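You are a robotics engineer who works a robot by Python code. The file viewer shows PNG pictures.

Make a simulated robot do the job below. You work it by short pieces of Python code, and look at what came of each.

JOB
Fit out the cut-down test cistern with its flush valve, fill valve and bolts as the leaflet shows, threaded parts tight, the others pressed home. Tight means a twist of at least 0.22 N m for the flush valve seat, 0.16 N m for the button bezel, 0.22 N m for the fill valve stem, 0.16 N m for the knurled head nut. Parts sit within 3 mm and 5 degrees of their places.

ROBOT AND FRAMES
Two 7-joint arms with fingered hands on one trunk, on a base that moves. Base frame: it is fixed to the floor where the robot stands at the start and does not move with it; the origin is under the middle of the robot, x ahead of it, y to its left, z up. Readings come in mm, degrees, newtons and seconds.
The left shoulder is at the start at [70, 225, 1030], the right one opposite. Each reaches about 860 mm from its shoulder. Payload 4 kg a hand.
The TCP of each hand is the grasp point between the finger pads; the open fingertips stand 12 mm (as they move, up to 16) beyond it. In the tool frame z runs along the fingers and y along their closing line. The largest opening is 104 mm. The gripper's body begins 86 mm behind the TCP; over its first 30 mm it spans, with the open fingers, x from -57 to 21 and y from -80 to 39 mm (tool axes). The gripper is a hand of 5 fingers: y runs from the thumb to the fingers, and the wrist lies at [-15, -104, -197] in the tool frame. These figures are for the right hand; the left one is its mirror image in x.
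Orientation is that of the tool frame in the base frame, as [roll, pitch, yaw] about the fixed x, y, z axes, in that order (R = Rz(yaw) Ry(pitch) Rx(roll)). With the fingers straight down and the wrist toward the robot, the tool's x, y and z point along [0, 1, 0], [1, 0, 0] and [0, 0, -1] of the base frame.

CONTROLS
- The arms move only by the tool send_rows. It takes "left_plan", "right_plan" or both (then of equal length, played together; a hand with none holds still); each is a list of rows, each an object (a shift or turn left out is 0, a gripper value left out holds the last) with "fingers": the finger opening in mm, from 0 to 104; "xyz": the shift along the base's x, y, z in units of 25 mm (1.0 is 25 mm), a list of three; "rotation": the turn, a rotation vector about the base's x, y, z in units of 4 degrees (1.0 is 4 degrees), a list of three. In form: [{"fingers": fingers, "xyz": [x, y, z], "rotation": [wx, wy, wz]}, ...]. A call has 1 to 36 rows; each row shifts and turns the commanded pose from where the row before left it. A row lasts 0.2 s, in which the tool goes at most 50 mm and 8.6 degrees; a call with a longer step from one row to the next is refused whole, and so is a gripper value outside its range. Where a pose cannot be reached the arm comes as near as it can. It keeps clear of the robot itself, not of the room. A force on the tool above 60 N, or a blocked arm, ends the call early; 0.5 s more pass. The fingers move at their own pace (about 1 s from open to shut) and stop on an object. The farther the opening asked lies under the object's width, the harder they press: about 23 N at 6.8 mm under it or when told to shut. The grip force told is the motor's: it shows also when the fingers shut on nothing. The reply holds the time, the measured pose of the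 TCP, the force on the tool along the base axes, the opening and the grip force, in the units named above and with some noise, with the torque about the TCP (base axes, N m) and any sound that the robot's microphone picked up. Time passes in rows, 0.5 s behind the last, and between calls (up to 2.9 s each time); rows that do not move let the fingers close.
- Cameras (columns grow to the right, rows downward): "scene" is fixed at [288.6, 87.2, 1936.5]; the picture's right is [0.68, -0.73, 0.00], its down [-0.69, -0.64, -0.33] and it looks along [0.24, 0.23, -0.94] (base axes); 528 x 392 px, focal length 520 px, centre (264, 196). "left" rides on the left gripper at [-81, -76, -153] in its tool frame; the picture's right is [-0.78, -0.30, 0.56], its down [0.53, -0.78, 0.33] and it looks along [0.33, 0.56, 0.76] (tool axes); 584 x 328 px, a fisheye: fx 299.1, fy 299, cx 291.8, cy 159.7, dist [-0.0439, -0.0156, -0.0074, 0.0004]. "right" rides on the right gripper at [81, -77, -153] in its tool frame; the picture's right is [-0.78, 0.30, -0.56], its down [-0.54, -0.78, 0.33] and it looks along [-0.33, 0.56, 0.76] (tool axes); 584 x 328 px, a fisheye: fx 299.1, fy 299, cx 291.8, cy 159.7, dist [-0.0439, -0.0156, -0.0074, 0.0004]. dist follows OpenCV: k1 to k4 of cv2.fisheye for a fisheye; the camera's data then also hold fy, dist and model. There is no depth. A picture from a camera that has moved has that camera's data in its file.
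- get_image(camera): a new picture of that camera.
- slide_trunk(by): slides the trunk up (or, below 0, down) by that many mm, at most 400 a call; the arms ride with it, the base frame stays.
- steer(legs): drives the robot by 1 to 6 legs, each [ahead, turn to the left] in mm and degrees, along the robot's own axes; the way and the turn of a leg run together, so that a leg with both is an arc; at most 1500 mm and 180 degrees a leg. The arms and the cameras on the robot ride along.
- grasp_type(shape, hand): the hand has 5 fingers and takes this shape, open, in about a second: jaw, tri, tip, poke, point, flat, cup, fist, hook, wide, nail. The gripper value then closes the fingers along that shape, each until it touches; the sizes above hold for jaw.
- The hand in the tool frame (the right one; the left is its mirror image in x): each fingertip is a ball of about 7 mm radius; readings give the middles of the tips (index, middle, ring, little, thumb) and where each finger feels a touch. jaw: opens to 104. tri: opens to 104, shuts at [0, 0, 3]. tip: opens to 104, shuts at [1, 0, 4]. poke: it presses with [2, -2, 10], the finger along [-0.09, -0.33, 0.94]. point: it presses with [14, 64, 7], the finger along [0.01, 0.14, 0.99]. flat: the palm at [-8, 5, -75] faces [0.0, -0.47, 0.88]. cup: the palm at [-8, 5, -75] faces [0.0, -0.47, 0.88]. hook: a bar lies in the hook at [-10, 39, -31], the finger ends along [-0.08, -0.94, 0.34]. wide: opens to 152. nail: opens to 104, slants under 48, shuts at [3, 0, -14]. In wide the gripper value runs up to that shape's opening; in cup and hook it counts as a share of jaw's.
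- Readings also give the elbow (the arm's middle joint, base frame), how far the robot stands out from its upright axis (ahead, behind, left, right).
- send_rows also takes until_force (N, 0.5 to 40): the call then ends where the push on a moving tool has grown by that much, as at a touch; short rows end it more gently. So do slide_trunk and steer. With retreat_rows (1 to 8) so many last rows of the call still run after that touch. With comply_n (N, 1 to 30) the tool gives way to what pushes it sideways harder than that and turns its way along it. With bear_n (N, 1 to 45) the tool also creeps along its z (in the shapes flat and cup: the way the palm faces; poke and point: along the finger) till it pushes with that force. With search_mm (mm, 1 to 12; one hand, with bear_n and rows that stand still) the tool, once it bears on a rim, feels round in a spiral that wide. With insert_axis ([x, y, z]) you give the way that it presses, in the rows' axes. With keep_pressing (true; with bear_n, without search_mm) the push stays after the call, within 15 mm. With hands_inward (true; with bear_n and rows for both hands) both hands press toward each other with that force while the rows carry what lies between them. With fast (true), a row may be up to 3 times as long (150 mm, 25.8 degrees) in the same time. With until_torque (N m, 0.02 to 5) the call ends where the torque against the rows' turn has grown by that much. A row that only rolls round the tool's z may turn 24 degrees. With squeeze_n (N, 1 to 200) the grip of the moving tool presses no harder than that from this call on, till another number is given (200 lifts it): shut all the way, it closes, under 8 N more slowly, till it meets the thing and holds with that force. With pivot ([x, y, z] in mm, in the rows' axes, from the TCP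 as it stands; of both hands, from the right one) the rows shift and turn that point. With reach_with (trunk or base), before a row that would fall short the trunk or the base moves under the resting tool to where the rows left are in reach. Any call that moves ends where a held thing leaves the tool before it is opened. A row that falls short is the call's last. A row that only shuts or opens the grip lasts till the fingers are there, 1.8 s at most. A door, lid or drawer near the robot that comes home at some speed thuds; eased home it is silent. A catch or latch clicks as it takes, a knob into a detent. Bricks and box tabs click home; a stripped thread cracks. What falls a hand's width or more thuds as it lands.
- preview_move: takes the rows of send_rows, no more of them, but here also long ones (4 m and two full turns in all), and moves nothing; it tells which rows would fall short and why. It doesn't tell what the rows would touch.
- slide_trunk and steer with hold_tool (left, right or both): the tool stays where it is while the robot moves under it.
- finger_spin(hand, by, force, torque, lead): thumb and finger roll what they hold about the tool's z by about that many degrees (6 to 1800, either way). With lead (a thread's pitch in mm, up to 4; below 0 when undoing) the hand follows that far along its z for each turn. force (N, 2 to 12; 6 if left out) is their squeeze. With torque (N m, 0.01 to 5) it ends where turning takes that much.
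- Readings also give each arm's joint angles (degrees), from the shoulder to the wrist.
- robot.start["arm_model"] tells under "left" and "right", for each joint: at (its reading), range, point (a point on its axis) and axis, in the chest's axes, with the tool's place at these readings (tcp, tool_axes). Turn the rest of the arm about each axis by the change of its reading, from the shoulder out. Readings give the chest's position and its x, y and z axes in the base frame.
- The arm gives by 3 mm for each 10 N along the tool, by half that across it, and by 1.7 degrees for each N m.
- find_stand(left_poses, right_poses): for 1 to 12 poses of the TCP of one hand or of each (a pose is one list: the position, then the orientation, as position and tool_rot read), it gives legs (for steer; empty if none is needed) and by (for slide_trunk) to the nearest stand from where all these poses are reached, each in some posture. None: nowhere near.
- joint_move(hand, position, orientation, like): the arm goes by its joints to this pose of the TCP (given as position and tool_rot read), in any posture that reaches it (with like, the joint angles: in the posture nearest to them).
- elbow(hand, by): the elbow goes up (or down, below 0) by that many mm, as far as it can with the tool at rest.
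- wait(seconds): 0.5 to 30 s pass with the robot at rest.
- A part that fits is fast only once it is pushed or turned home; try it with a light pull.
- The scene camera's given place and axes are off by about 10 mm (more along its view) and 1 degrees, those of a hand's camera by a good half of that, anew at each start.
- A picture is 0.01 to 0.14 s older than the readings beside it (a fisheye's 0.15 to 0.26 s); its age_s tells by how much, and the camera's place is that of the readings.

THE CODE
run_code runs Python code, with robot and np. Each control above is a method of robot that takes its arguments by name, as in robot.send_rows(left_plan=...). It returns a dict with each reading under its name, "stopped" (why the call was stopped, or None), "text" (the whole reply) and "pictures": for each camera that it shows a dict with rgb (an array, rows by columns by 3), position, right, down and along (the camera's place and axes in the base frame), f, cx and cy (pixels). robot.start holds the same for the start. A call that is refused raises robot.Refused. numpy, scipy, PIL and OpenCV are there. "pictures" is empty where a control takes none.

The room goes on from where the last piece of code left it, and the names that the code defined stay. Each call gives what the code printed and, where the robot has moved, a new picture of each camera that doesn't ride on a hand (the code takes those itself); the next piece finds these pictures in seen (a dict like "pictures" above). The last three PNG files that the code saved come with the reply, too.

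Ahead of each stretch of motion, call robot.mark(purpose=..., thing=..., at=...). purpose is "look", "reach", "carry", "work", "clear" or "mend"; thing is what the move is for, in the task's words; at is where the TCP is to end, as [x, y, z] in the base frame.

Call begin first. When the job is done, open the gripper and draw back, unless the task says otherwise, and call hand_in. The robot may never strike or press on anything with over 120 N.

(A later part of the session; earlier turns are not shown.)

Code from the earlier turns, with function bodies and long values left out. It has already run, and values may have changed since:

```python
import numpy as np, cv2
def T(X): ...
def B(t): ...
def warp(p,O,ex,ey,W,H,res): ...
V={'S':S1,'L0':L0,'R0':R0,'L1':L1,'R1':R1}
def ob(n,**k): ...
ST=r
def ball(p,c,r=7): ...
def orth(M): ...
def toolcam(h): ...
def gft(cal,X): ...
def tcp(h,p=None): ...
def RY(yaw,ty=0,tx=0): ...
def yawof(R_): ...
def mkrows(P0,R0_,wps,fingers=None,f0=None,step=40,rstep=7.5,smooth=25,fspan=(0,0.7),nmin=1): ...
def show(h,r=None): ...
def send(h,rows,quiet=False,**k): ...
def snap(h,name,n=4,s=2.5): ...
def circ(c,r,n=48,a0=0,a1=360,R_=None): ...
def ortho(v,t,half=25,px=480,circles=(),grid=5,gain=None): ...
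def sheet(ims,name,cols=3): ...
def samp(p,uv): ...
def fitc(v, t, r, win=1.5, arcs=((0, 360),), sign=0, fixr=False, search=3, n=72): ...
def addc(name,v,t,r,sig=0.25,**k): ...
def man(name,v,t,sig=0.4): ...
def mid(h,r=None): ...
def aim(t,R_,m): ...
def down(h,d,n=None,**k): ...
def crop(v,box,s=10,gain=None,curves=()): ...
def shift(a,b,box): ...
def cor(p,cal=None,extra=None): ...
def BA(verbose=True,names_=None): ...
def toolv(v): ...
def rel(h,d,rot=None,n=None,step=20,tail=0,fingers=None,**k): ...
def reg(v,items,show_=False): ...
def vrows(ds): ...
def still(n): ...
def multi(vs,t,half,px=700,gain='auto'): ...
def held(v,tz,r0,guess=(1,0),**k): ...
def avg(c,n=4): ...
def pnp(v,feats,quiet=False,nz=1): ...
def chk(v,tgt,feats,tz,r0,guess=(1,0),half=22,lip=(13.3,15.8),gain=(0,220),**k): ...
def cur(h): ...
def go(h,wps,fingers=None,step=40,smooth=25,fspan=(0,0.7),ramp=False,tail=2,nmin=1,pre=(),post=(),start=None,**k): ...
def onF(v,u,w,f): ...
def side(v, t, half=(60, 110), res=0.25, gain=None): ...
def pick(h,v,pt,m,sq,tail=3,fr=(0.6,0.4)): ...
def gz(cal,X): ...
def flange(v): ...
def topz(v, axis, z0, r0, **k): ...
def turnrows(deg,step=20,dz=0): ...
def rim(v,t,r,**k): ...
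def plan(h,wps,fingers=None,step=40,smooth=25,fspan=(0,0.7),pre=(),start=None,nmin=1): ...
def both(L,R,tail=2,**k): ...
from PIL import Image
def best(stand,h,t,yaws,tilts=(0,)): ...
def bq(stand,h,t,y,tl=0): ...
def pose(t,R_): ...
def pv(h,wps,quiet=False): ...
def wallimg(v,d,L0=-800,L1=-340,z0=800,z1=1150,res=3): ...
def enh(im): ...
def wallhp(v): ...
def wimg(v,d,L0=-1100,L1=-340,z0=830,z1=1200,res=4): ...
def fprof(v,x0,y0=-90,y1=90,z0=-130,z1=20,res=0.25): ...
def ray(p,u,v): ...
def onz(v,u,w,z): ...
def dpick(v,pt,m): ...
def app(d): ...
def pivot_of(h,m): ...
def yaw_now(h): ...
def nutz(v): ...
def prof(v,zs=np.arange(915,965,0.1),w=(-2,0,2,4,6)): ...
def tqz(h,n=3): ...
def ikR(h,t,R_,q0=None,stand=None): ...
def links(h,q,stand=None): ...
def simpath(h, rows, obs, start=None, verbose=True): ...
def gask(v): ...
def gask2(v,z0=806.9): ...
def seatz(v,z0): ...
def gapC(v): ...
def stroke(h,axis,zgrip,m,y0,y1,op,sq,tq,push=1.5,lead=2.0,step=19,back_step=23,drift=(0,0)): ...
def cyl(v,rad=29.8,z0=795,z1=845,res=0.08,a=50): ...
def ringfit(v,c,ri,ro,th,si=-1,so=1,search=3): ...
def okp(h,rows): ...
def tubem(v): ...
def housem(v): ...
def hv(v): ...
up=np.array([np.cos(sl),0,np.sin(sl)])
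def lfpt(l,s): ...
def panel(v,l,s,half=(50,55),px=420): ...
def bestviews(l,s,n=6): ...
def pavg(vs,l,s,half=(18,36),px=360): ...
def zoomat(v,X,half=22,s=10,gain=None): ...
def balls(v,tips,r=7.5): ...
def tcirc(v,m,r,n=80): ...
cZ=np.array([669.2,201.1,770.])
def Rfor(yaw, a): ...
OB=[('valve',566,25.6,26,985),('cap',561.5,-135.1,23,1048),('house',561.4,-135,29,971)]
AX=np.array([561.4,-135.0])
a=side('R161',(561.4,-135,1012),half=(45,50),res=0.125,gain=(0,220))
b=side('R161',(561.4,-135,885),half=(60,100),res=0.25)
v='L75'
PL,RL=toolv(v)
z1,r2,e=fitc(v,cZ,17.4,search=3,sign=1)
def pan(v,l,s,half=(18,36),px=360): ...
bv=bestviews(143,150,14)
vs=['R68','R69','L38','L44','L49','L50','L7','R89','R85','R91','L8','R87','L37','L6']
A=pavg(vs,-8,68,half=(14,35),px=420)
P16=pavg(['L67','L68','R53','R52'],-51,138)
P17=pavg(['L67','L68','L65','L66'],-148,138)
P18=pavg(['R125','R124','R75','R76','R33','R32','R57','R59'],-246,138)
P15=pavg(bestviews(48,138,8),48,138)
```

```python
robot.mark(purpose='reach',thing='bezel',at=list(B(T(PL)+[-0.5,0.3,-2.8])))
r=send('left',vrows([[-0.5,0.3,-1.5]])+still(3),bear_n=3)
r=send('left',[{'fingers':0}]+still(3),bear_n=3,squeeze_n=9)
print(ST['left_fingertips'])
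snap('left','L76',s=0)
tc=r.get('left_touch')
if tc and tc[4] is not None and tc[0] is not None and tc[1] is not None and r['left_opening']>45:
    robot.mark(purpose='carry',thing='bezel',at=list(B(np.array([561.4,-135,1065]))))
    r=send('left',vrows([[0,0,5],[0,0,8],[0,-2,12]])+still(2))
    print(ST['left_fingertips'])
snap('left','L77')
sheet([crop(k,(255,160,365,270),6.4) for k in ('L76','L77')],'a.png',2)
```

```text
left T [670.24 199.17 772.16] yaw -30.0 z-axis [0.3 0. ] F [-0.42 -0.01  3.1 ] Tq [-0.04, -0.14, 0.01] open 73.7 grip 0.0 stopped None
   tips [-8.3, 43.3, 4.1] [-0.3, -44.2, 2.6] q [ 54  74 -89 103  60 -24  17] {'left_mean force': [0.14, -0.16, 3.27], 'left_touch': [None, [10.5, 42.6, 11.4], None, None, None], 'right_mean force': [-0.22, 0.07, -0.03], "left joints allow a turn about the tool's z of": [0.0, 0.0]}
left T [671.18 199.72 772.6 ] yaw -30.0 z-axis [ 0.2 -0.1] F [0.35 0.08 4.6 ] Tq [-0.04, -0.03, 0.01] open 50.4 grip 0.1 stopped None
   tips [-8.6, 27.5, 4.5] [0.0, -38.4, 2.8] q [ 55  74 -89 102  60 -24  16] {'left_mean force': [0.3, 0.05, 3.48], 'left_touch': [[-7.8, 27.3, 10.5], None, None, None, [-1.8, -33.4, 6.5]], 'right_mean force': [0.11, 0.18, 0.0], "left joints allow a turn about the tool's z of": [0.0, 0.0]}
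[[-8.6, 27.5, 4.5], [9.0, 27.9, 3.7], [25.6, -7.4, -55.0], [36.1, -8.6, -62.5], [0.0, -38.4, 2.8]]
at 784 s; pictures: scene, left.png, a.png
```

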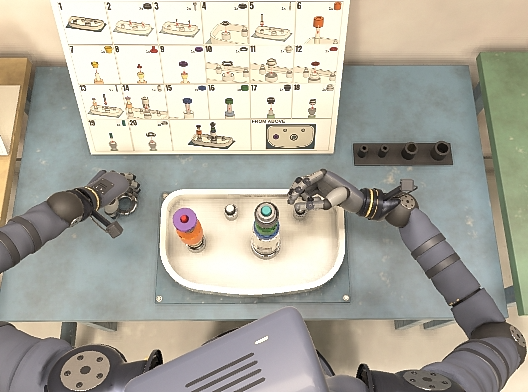

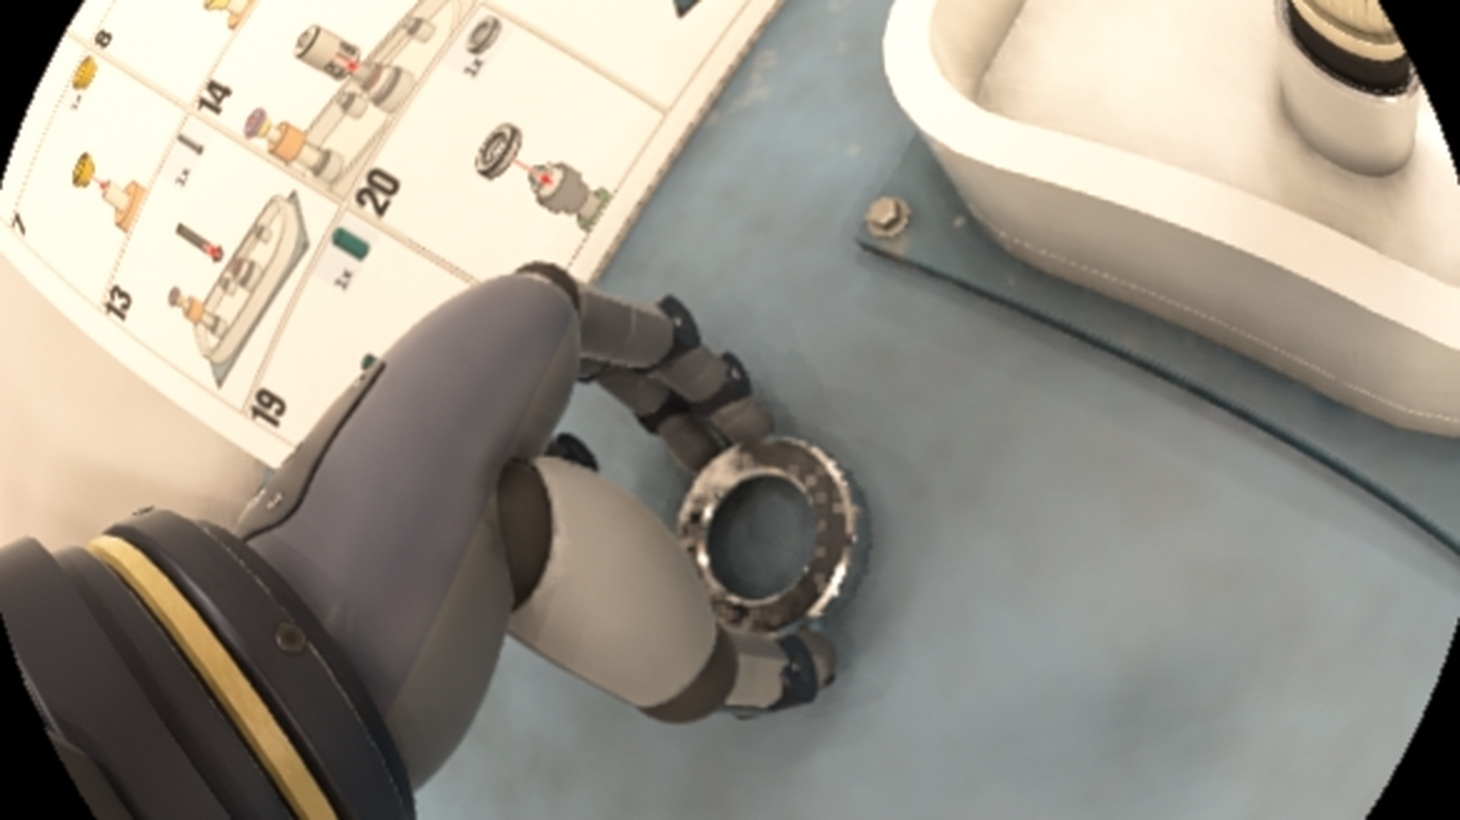

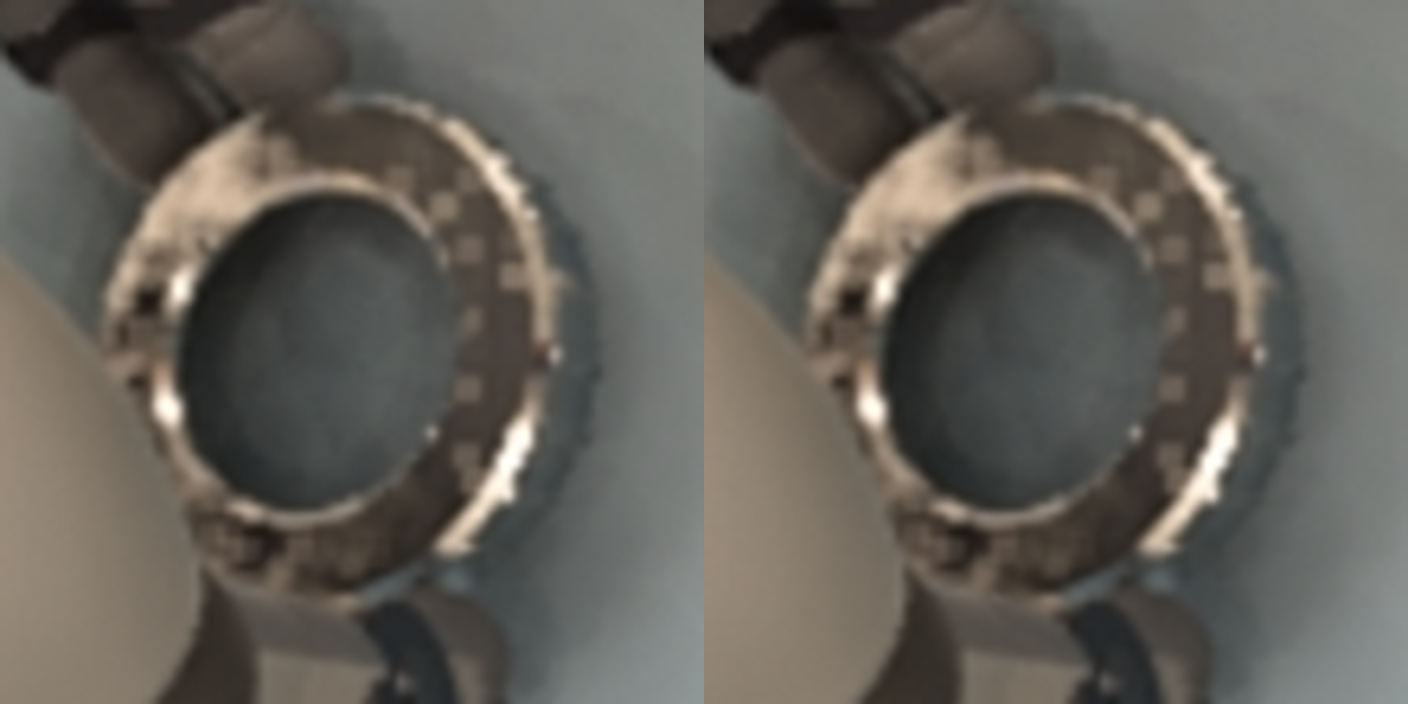

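```python
r=send('left',still(3))
print(ST['left_fingertips'])
snap('left','L78',s=0)
sheet([crop(k,(255,160,365,280),6) for k in ('L77','L78')],'a.png',2)
```

```text
left T [670.84 199.97 772.49] yaw -30.0 z-axis [ 0.2 -0.1] F [ 0.1  -1.06  2.4 ] Tq [-0.07, -0.06, 0.03] open 45.7 grip 8.9 stopped None
   tips [-8.7, 27.6, 3.6] [0.0, -35.8, 3.0] q [ 55  74 -89 102  60 -24  16] {'left_mean force': [1.01, 0.39, 3.74], 'left_touch': [[-10.7, 23.8, 6.8], [6.9, 21.1, 3.8], None, None, [-0.4, -30.9, 3.6]], 'right_mean force': [0.02, 0.34, 0.05], "left joints allow a turn about the tool's z of": [0.0, 0.0]}
[[-8.7, 27.6, 3.6], [9.0, 26.7, 4.2], [25.0, -6.4, -62.1], [36.2, -7.6, -66.4], [0.0, -35.8, 3.0]]
at 785 s; pictures: scene, a.png
```

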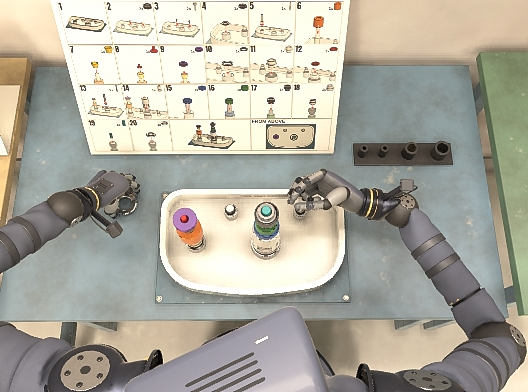

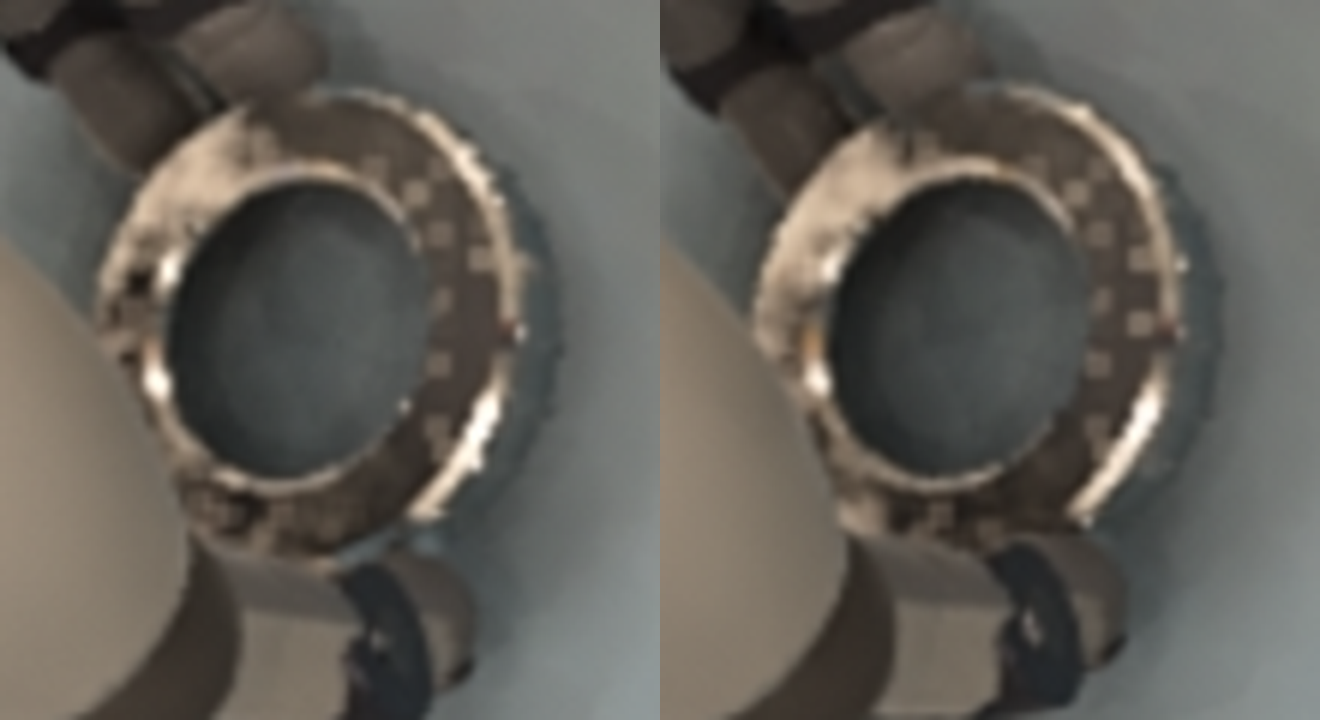

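```python
robot.mark(purpose='carry',thing='bezel',at=list(B(np.array([561.4,-135,1065]))))
r=send('left',vrows([[0,0,5],[0,0,8],[0,-2,12]])+still(3))
print(ST['left_fingertips'])
snap('left','L79')
sheet([crop(k,(255,160,365,280),6) for k in ('L78','L79')],'a.png',2)
for v in ('L78','L79'):
    PL,RL=toolv(v); z1,r2,e=fitc(v,T(PL+RL@[0,-3.5,2.5]),17.3,search=2,sign=1); print(z1,r2,e,RL.T@(B(z1)-PL))
```

```text
left T [668.85 198.66 794.27] yaw -29.9 z-axis [-0.   0.1] F [-0.38  1.05  0.1 ] Tq [0.03, 0.01, 0.0] open 44.8 grip 9.2 stopped None
   tips [-8.7, 27.6, 3.6] [0.0, -35.8, 3.0] q [ 56  76 -88 106  62 -27  15] {'left_mean force': [0.28, -0.24, 0.21], 'left_touch': [[-8.6, 23.1, 3.9], [7.3, 20.6, 4.6], None, None, [-0.3, -31.4, 3.3]], 'right_mean force': [-0.25, -0.06, 0.16], "left joints allow a turn about the tool's z of": [0.0, 0.0]}
[[-8.7, 27.6, 3.6], [9.0, 26.7, 4.2], [24.8, -3.3, -66.2], [37.2, -6.0, -70.1], [0.0, -35.8, 3.0]]
[667.93 201.34 769.98] 17.07746413952916 0.1934895467526907 [-0.28 -3.21  2.5 ]
[665.72 200.19 791.77] 17.10054522263749 0.29368314698601594 [-0.24 -3.47  2.5 ]
at 787 s; pictures: scene, left.png, a.png
```

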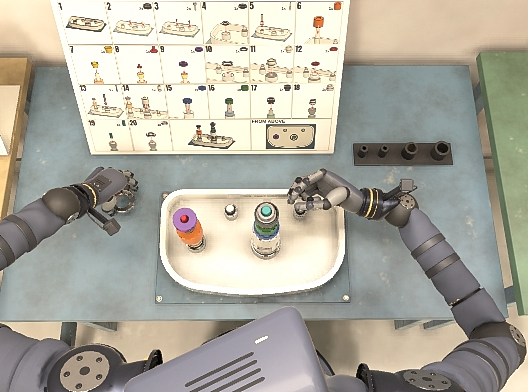

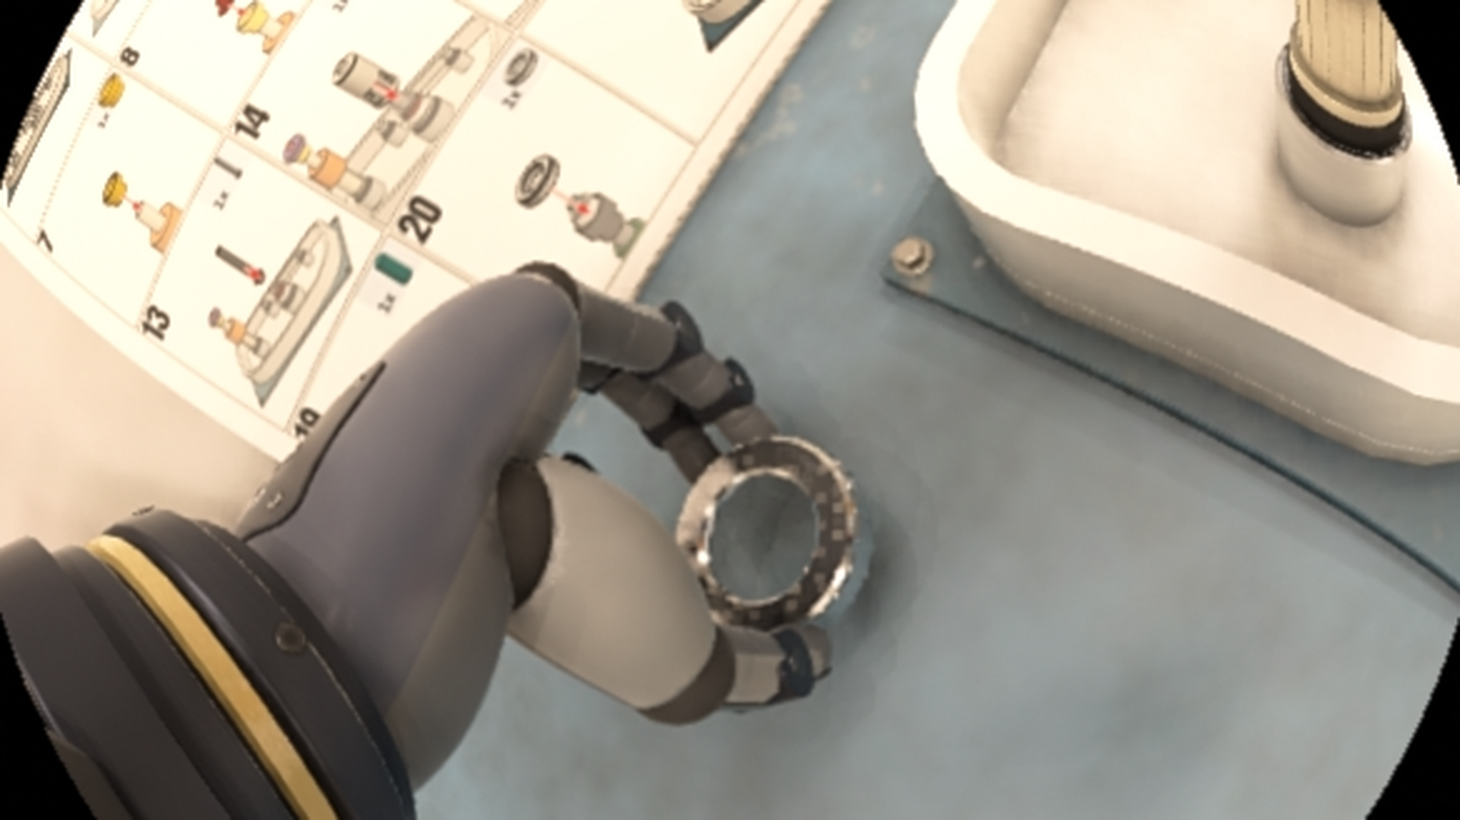

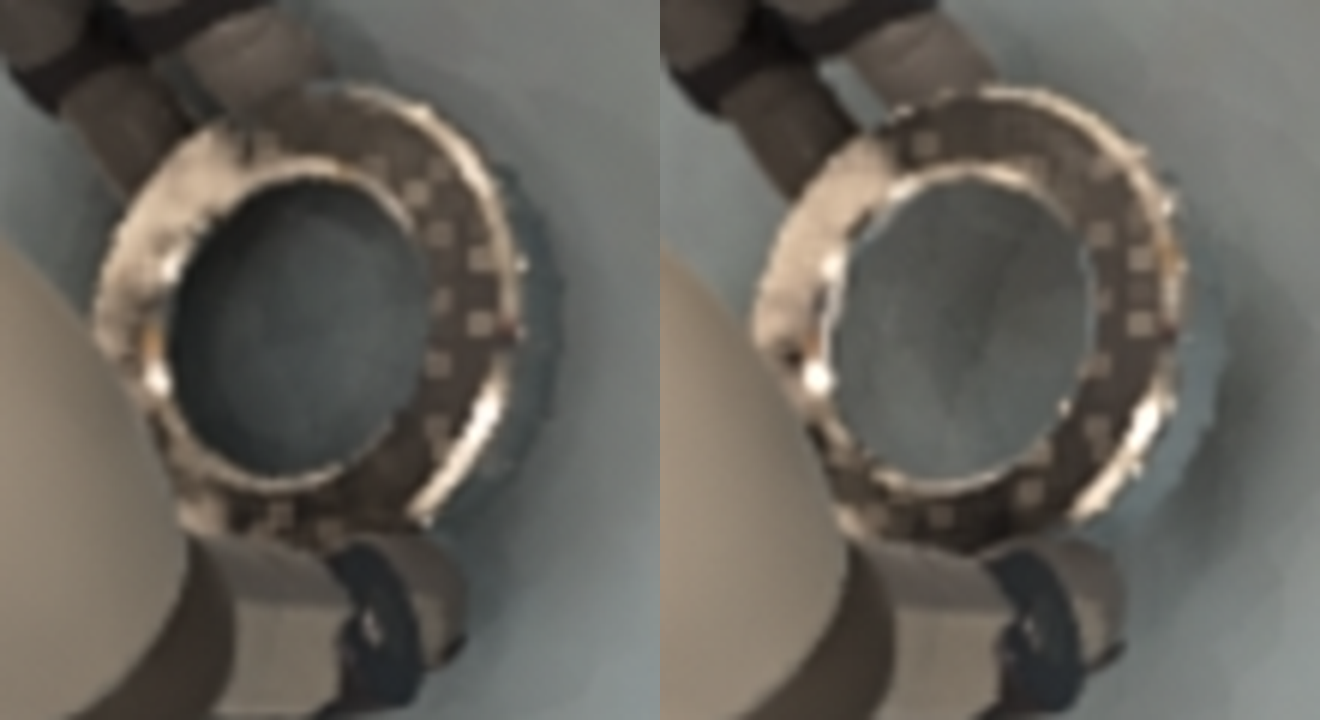

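```python
mZ=np.array([-0.25,-3.4,2.5])
PL=T(toolv('L79')[0])
for y0 in (10,):
    RZ0=RY(y0); tZ=aim((AX[0],AX[1],1048+10.5+9),RZ0,mZ)
    rows=plan('left',[((680,170,900),RY(-30)),((675,30,1035),RY(-22)),((600,-110,1082),RY(y0-6)),(tZ,RZ0)],step=30,smooth=60)
    print(len(rows)); simpath('left',rows,OB)
    ok=okp('left',rows); okp('left',rows+vrows([[0,0,-30]])+turnrows(170,20))
if ok:
    robot.mark(purpose='carry',thing='bezel',at=list(B(tZ)))
    r=send('left',rows+still(2))
    print(ST['left_fingertips'])
    snap('left','L80'); snap('right','R162')
```

```text
19
{('ik', 'err'): 0}
left ok end mid tips [ 561.2  -135.35 1066.5 ]
left ok end mid tips [ 570.51 -133.15 1036.5 ]
left T [ 568.45 -134.69 1069.7 ] yaw 9.8 z-axis [0.3 0.4] F [-0.26 -0.86  0.9 ] Tq [-0.02, 0.01, -0.01] open 44.7 grip 9.1 stopped None
   tips [-8.7, 27.6, 3.6] [-1.0, -35.6, 2.9] q [ 110   15  -91  125   77 -103  121] {'left_mean force': [0.06, -0.35, 0.08], 'left_touch': [[-9.8, 22.9, 3.9], [6.5, 20.6, 4.1], None, None, [-0.9, -31.2, 2.9]], 'right_mean force': [0.04, -0.13, 0.44], "left joints allow a turn about the tool's z of": [270.0, -90.0]}
[[-8.7, 27.6, 3.6], [9.0, 26.7, 4.2], [24.8, -3.3, -66.2], [37.2, -6.0, -70.1], [-1.0, -35.6, 2.9]]
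at 791 s; pictures: scene, left.png, right.png
```

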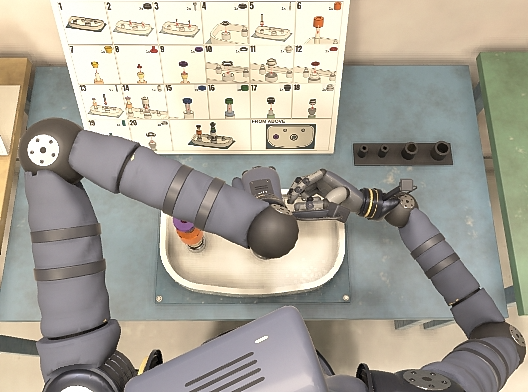

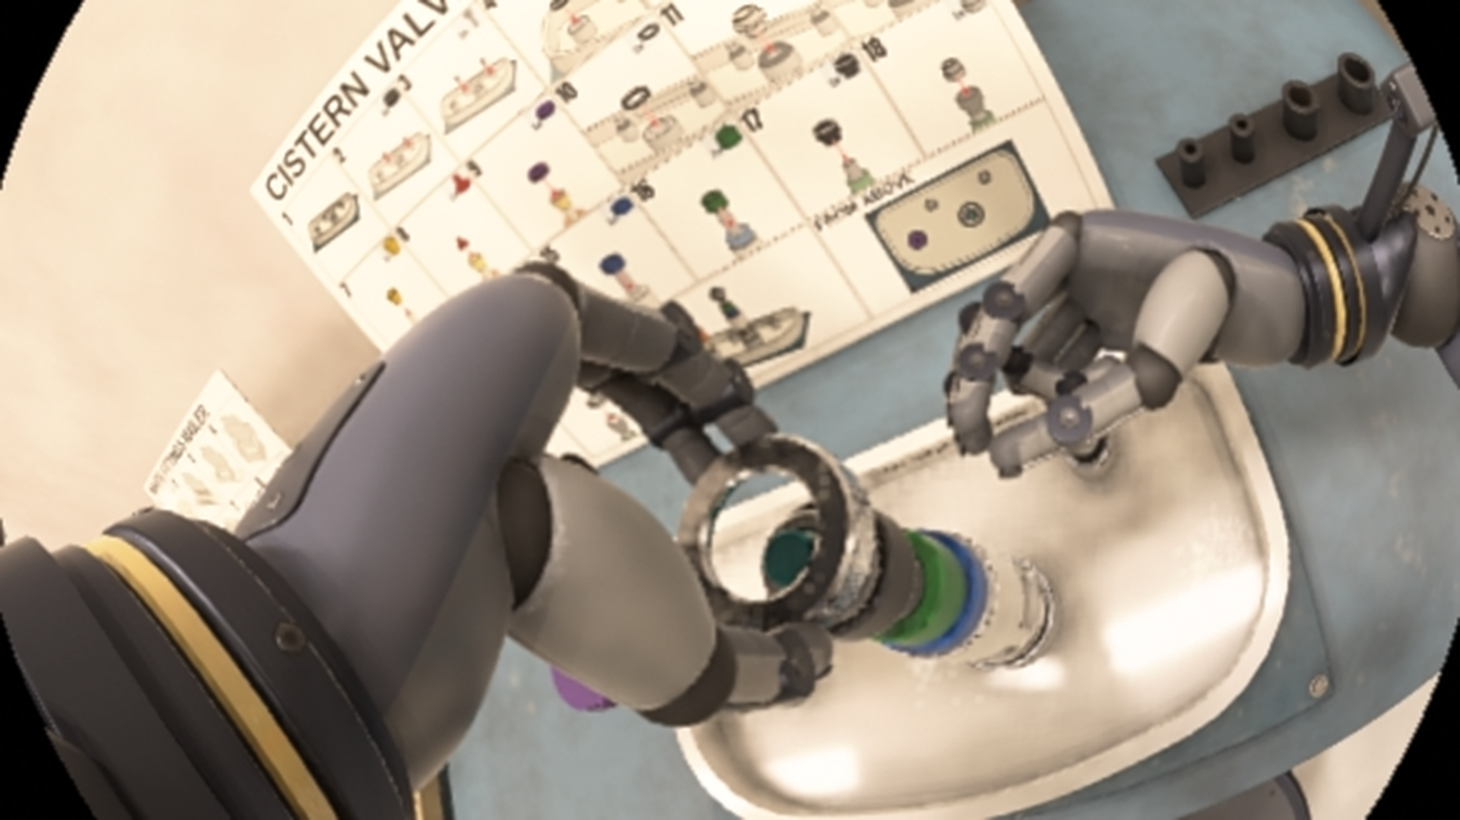

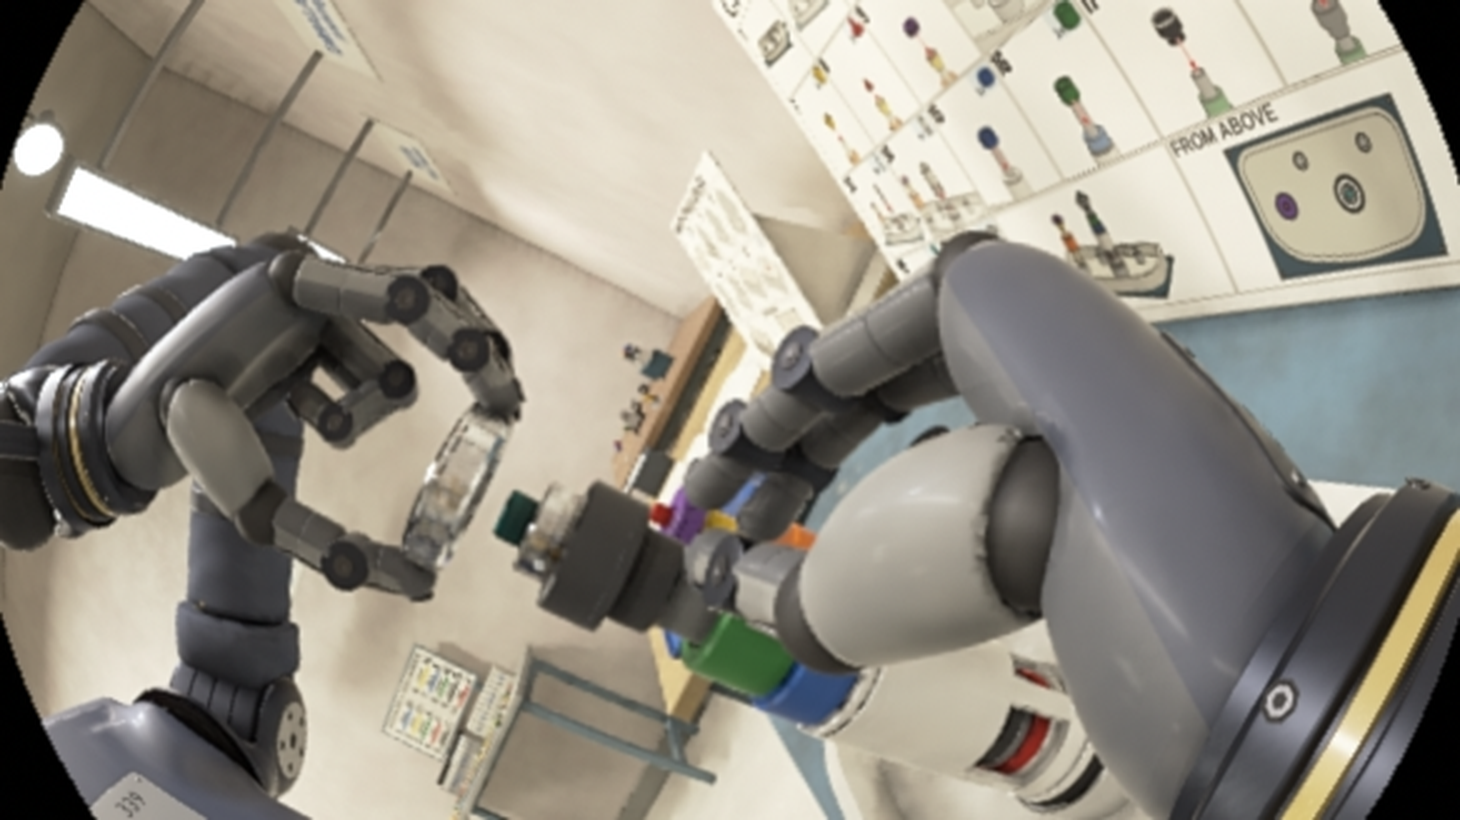

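```python
v='L80'; PL,RL=toolv(v); zc=T(PL+RL@mZ); print('bezel pred',zc)
z1,r2,e=fitc(v,zc,17.1,search=2,sign=-1,arcs=((-20,130),),fixr=True); print('bezel',z1,r2,e)
p1,r2,e=fitc(v,(AX[0]+2,AX[1],1046.5),8.0,search=4,sign=1,arcs=((-10,150),),fixr=True); print('pin top',p1,r2,e)
k1,r2,e=fitc(v,(AX[0]+2,AX[1],1005.5),22.5,search=4,sign=0,arcs=((170,270),),fixr=True); print('cup bottom',k1,r2,e)
a=side('R162',(561.4,-135,1045),half=(50,45),res=0.125,gain=(0,240))
b=ortho(v,(AX[0],AX[1],1046.5),half=45,px=720,circles=[(*p1,8),(*z1,17.1),(*k1,22.5)])
sheet([a,b],'a.png',2)
o=T(cor(V['R162'])['position']); d=np.array([561.4,-135])-o[:2]; d/=np.linalg.norm(d); print('view dir',d,'picture right',np.array([d[1],-d[0]]))
```

```text
bezel pred [ 565.16 -135.5  1067.18]
bezel [ 563.74 -136.89 1067.18] 17.1 0.2527044073977134
pin top [ 562.45 -130.52 1046.5 ] 8.0 0.46105677477267865
cup bottom [ 563.12 -136.72 1005.5 ] 22.5 0.5407467640010899
view dir [-0.19  0.98] picture right [0.98 0.19]
at 791 s; pictures: a.png
```

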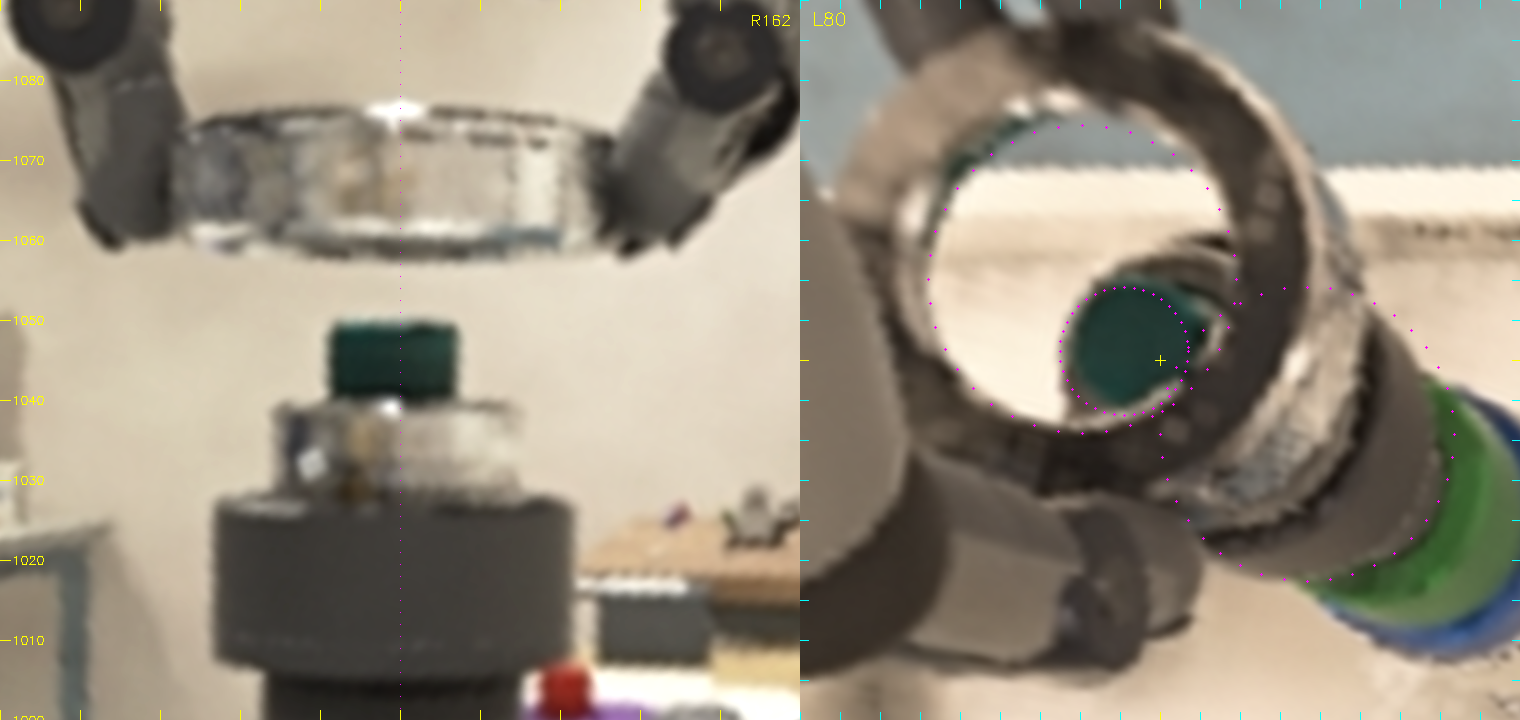

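```python
r=send('left',vrows([[-0.3,1.6,-7],[-0.2,1.2,-6],[0,0,-3]])+still(2),until_force=3)
snap('left','L81'); snap('right','R163',s=0)
v='L81'; PL,RL=toolv(v)
a=side('R163',(561.4,-135,1045),half=(50,45),res=0.125,gain=(0,240))
zc=T(PL+RL@[-0.8,-3.9,-1.5]); print('bezel top',zc)
b=ortho(v,(zc[0],zc[1],1048.5),half=45,px=720,circles=[(*zc,17.3),(*zc,28),(zc[0],zc[1],1048.5,8),(zc[0],zc[1],1006.5,22.5)])
sheet([a,b],'a.png',2)
print(fitc(v,(zc[0],zc[1],1048.0),8.0,search=4,sign=1,arcs=((-20,160),),fixr=True))
```

```text
left T [ 566.51 -131.5  1054.38] yaw 9.7 z-axis [0.1 0.2] F [-0.16  0.56  0.7 ] Tq [0.03, 0.0, 0.01] open 44.7 grip 9.3 stopped None
   tips [-8.7, 27.6, 3.6] [-1.0, -35.6, 2.9] q [112  15 -95 126  76 -99 123] {'left_mean force': [-0.28, -0.02, 0.09], 'left_touch': [[-9.2, 21.5, 4.0], [7.5, 20.6, 4.3], None, None, [-0.5, -30.4, 3.3]], 'right_mean force': [0.09, 0.48, 0.09], "left joints allow a turn about the tool's z of": [270.0, -90.0]}
bezel top [ 562.8  -132.95 1055.87]
(array([ 557.31, -131.59, 1048.  ]), 8.0, 0.3054489662165235)
at 792 s; pictures: scene, left.png, a.png
```

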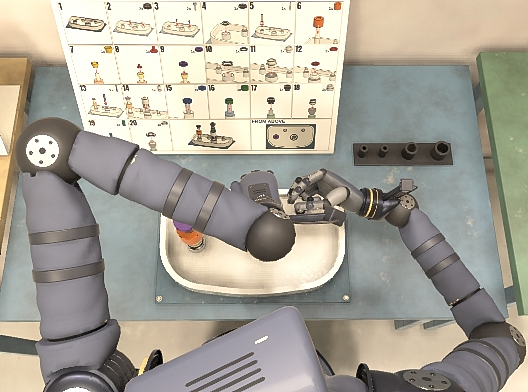

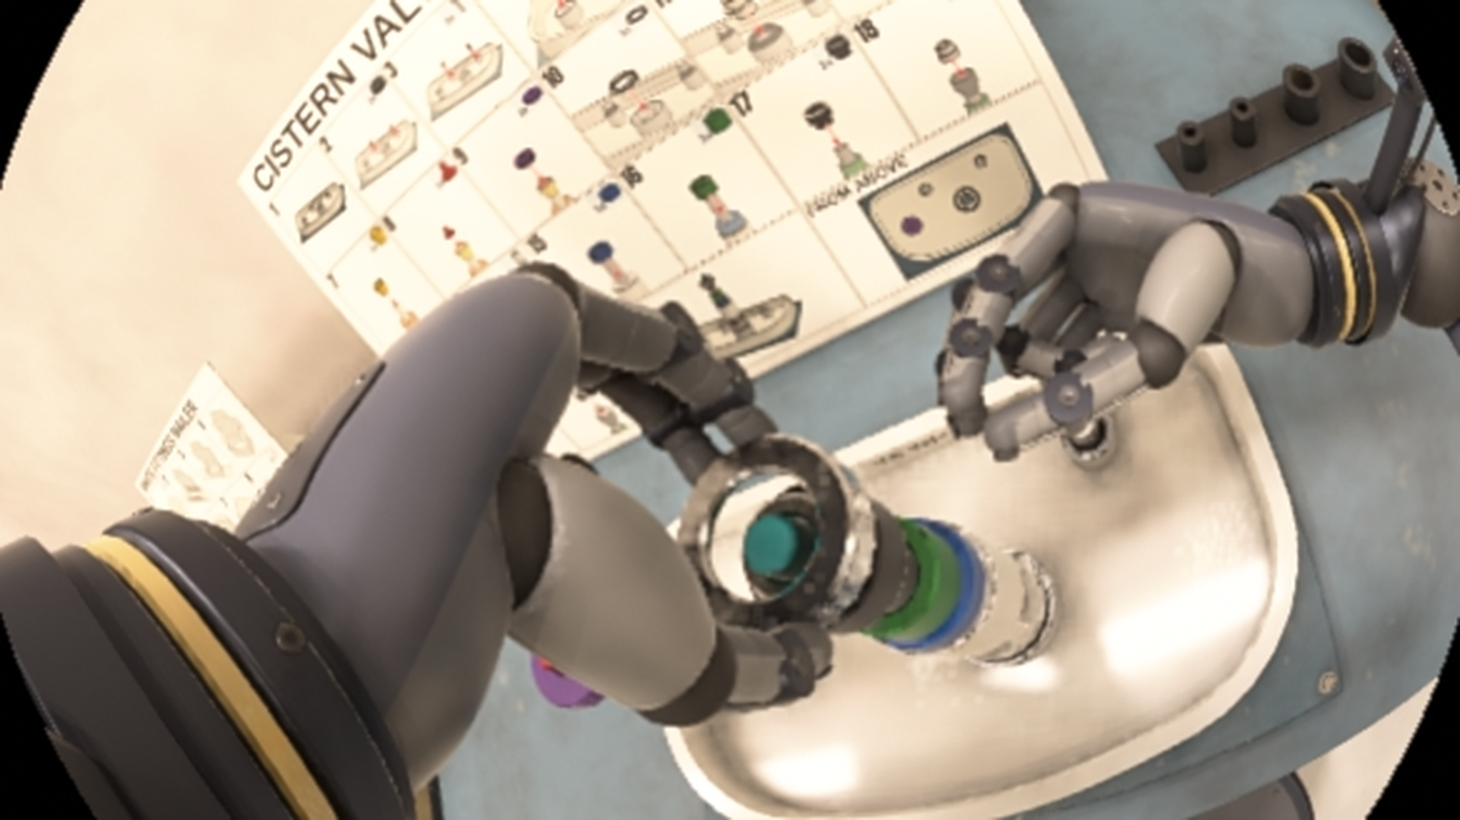

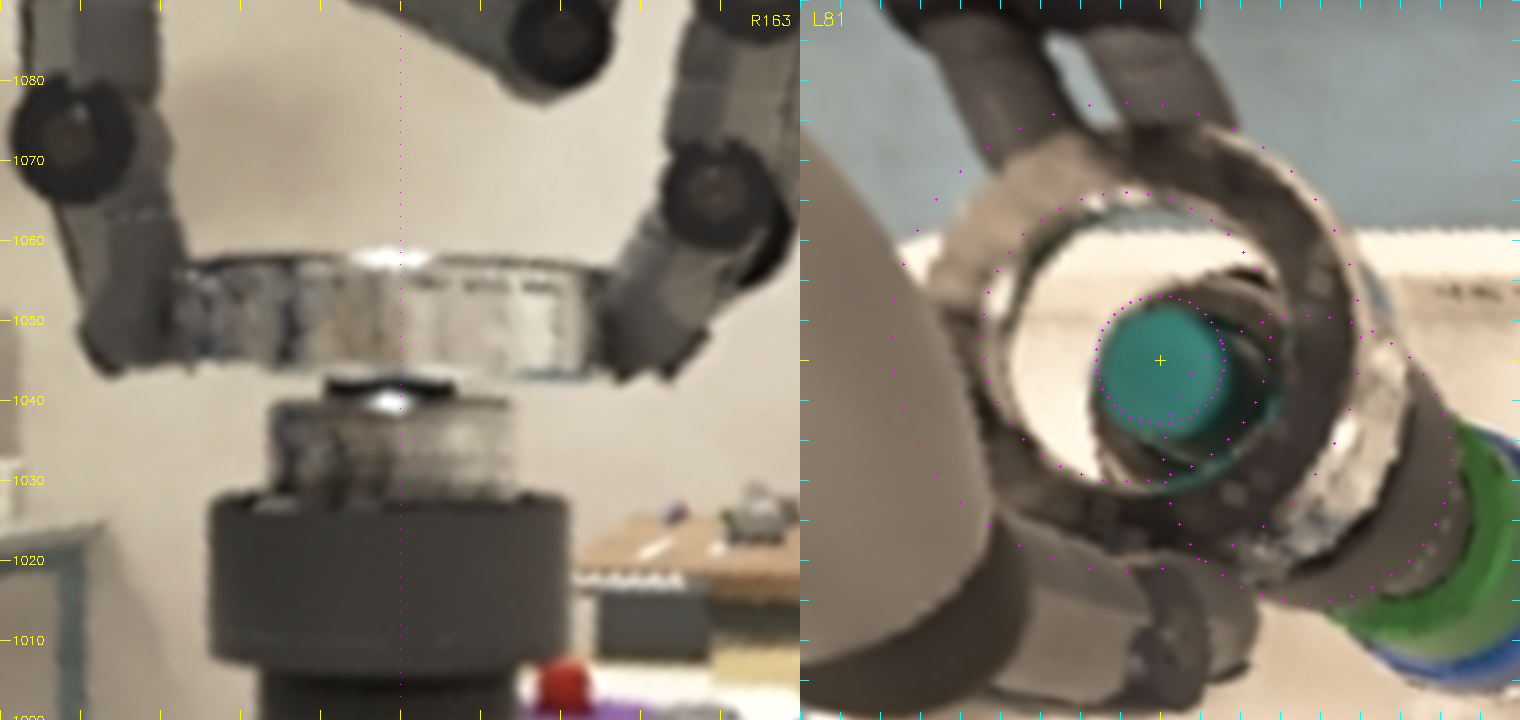

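```python
r=send('left',vrows([[0,0.3,-1.5]]+[[0,0,-1.5]]*12)+still(2),until_force=3)
print(r.get('heard'),ST['left_fingertips'])
snap('left','L82'); snap('right','R164',s=0)
sheet([side(k,(561.4,-135,1035),half=(45,40),res=0.125,gain=(0,240)) for k in ('R163','R164')],'a.png',2)
```

```text
left T [ 566.73 -130.63 1035.45] yaw 9.7 z-axis [0.3 0.3] F [-0.14 -0.15 -1.2 ] Tq [-0.01, -0.05, -0.02] open 44.7 grip 8.7 stopped None
   tips [-8.7, 27.6, 3.6] [-1.0, -35.6, 2.9] q [110  15 -97 127  74 -98 124] {'left_mean force': [0.01, 0.01, -0.9], 'left_touch': [[-8.8, 21.6, 4.5], [7.4, 21.6, 2.9], None, None, [-1.9, -30.5, 2.4]], 'right_mean force': [-0.13, 0.15, 0.02], "left joints allow a turn about the tool's z of": [280.0, -90.0]}
None [[-8.7, 27.6, 3.6], [9.1, 25.0, 3.3], [24.8, -3.3, -66.2], [37.2, -6.0, -70.1], [-1.0, -35.6, 2.9]]
at 795 s; pictures: scene, left.png, a.png
```

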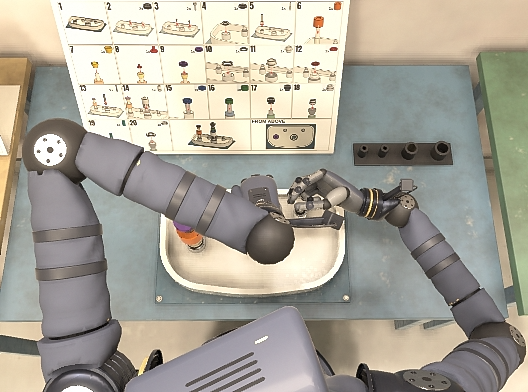

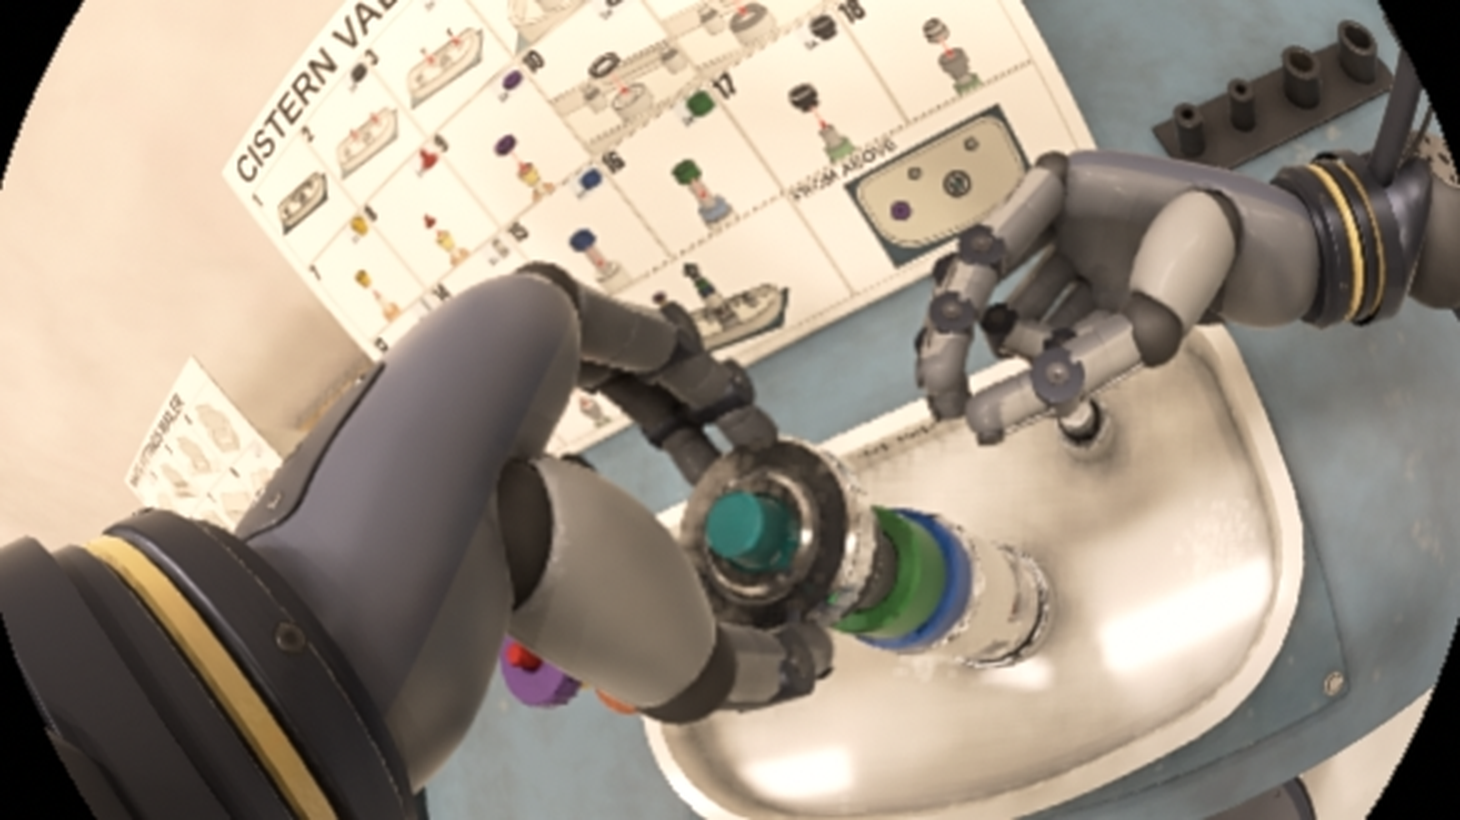

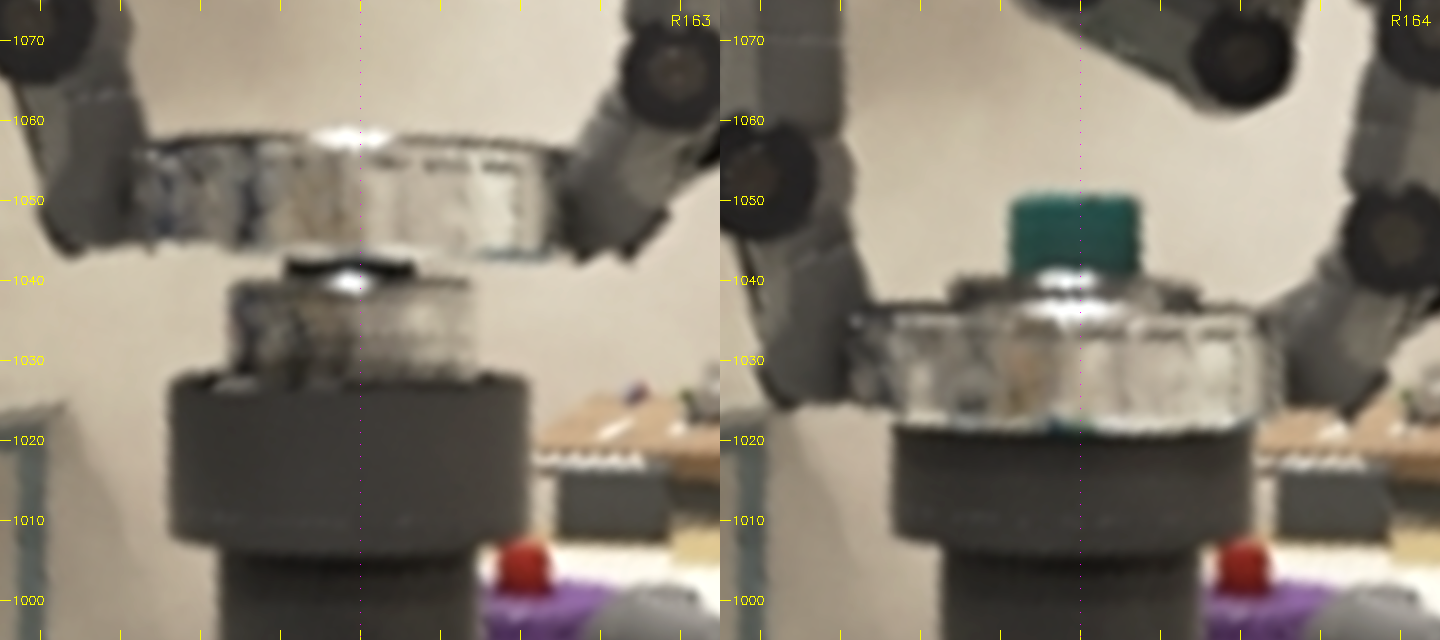

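```python
r=send('left',vrows([[0,0,-1]]*7)+still(2),until_force=3)
print(r.get('heard'),ST['left_fingertips'])
snap('left','L83',s=0); snap('right','R165',s=0)
sheet([side(k,(561.4,-135,1025),half=(45,40),res=0.125,gain=(0,240)) for k in ('R164','R165')],'a.png',2)
```

```text
left T [ 566.52 -130.99 1035.11] yaw 9.7 z-axis [0.3 0.3] F [0.41 0.58 1.2 ] Tq [0.02, -0.01, 0.01] open 44.7 grip 8.8 stopped stopped in row 4 (left hand): the force on the tool changed by as much as was asked; the commanded pose now lies on the row's line, as far along as the tool got
   tips [-8.7, 27.6, 3.6] [0.9, -36.1, 3.0] q [110  15 -97 127  74 -98 124] {'left_touch': [[-8.7, 22.1, 3.7], [7.4, 21.3, 3.2], None, None, [-1.0, -31.3, 3.1]], "left joints allow a turn about the tool's z of": [280.0, -90.0], 'stopped in row 4 (left hand)': "the force on the tool changed by as much as was asked; the commanded pose now lies on the row's line, as far along as the tool got"}
None [[-8.7, 27.6, 3.6], [9.2, 24.8, 2.1], [24.8, -3.3, -66.2], [37.2, -6.0, -70.1], [0.9, -36.1, 3.0]]
at 797 s; pictures: scene, a.png
```

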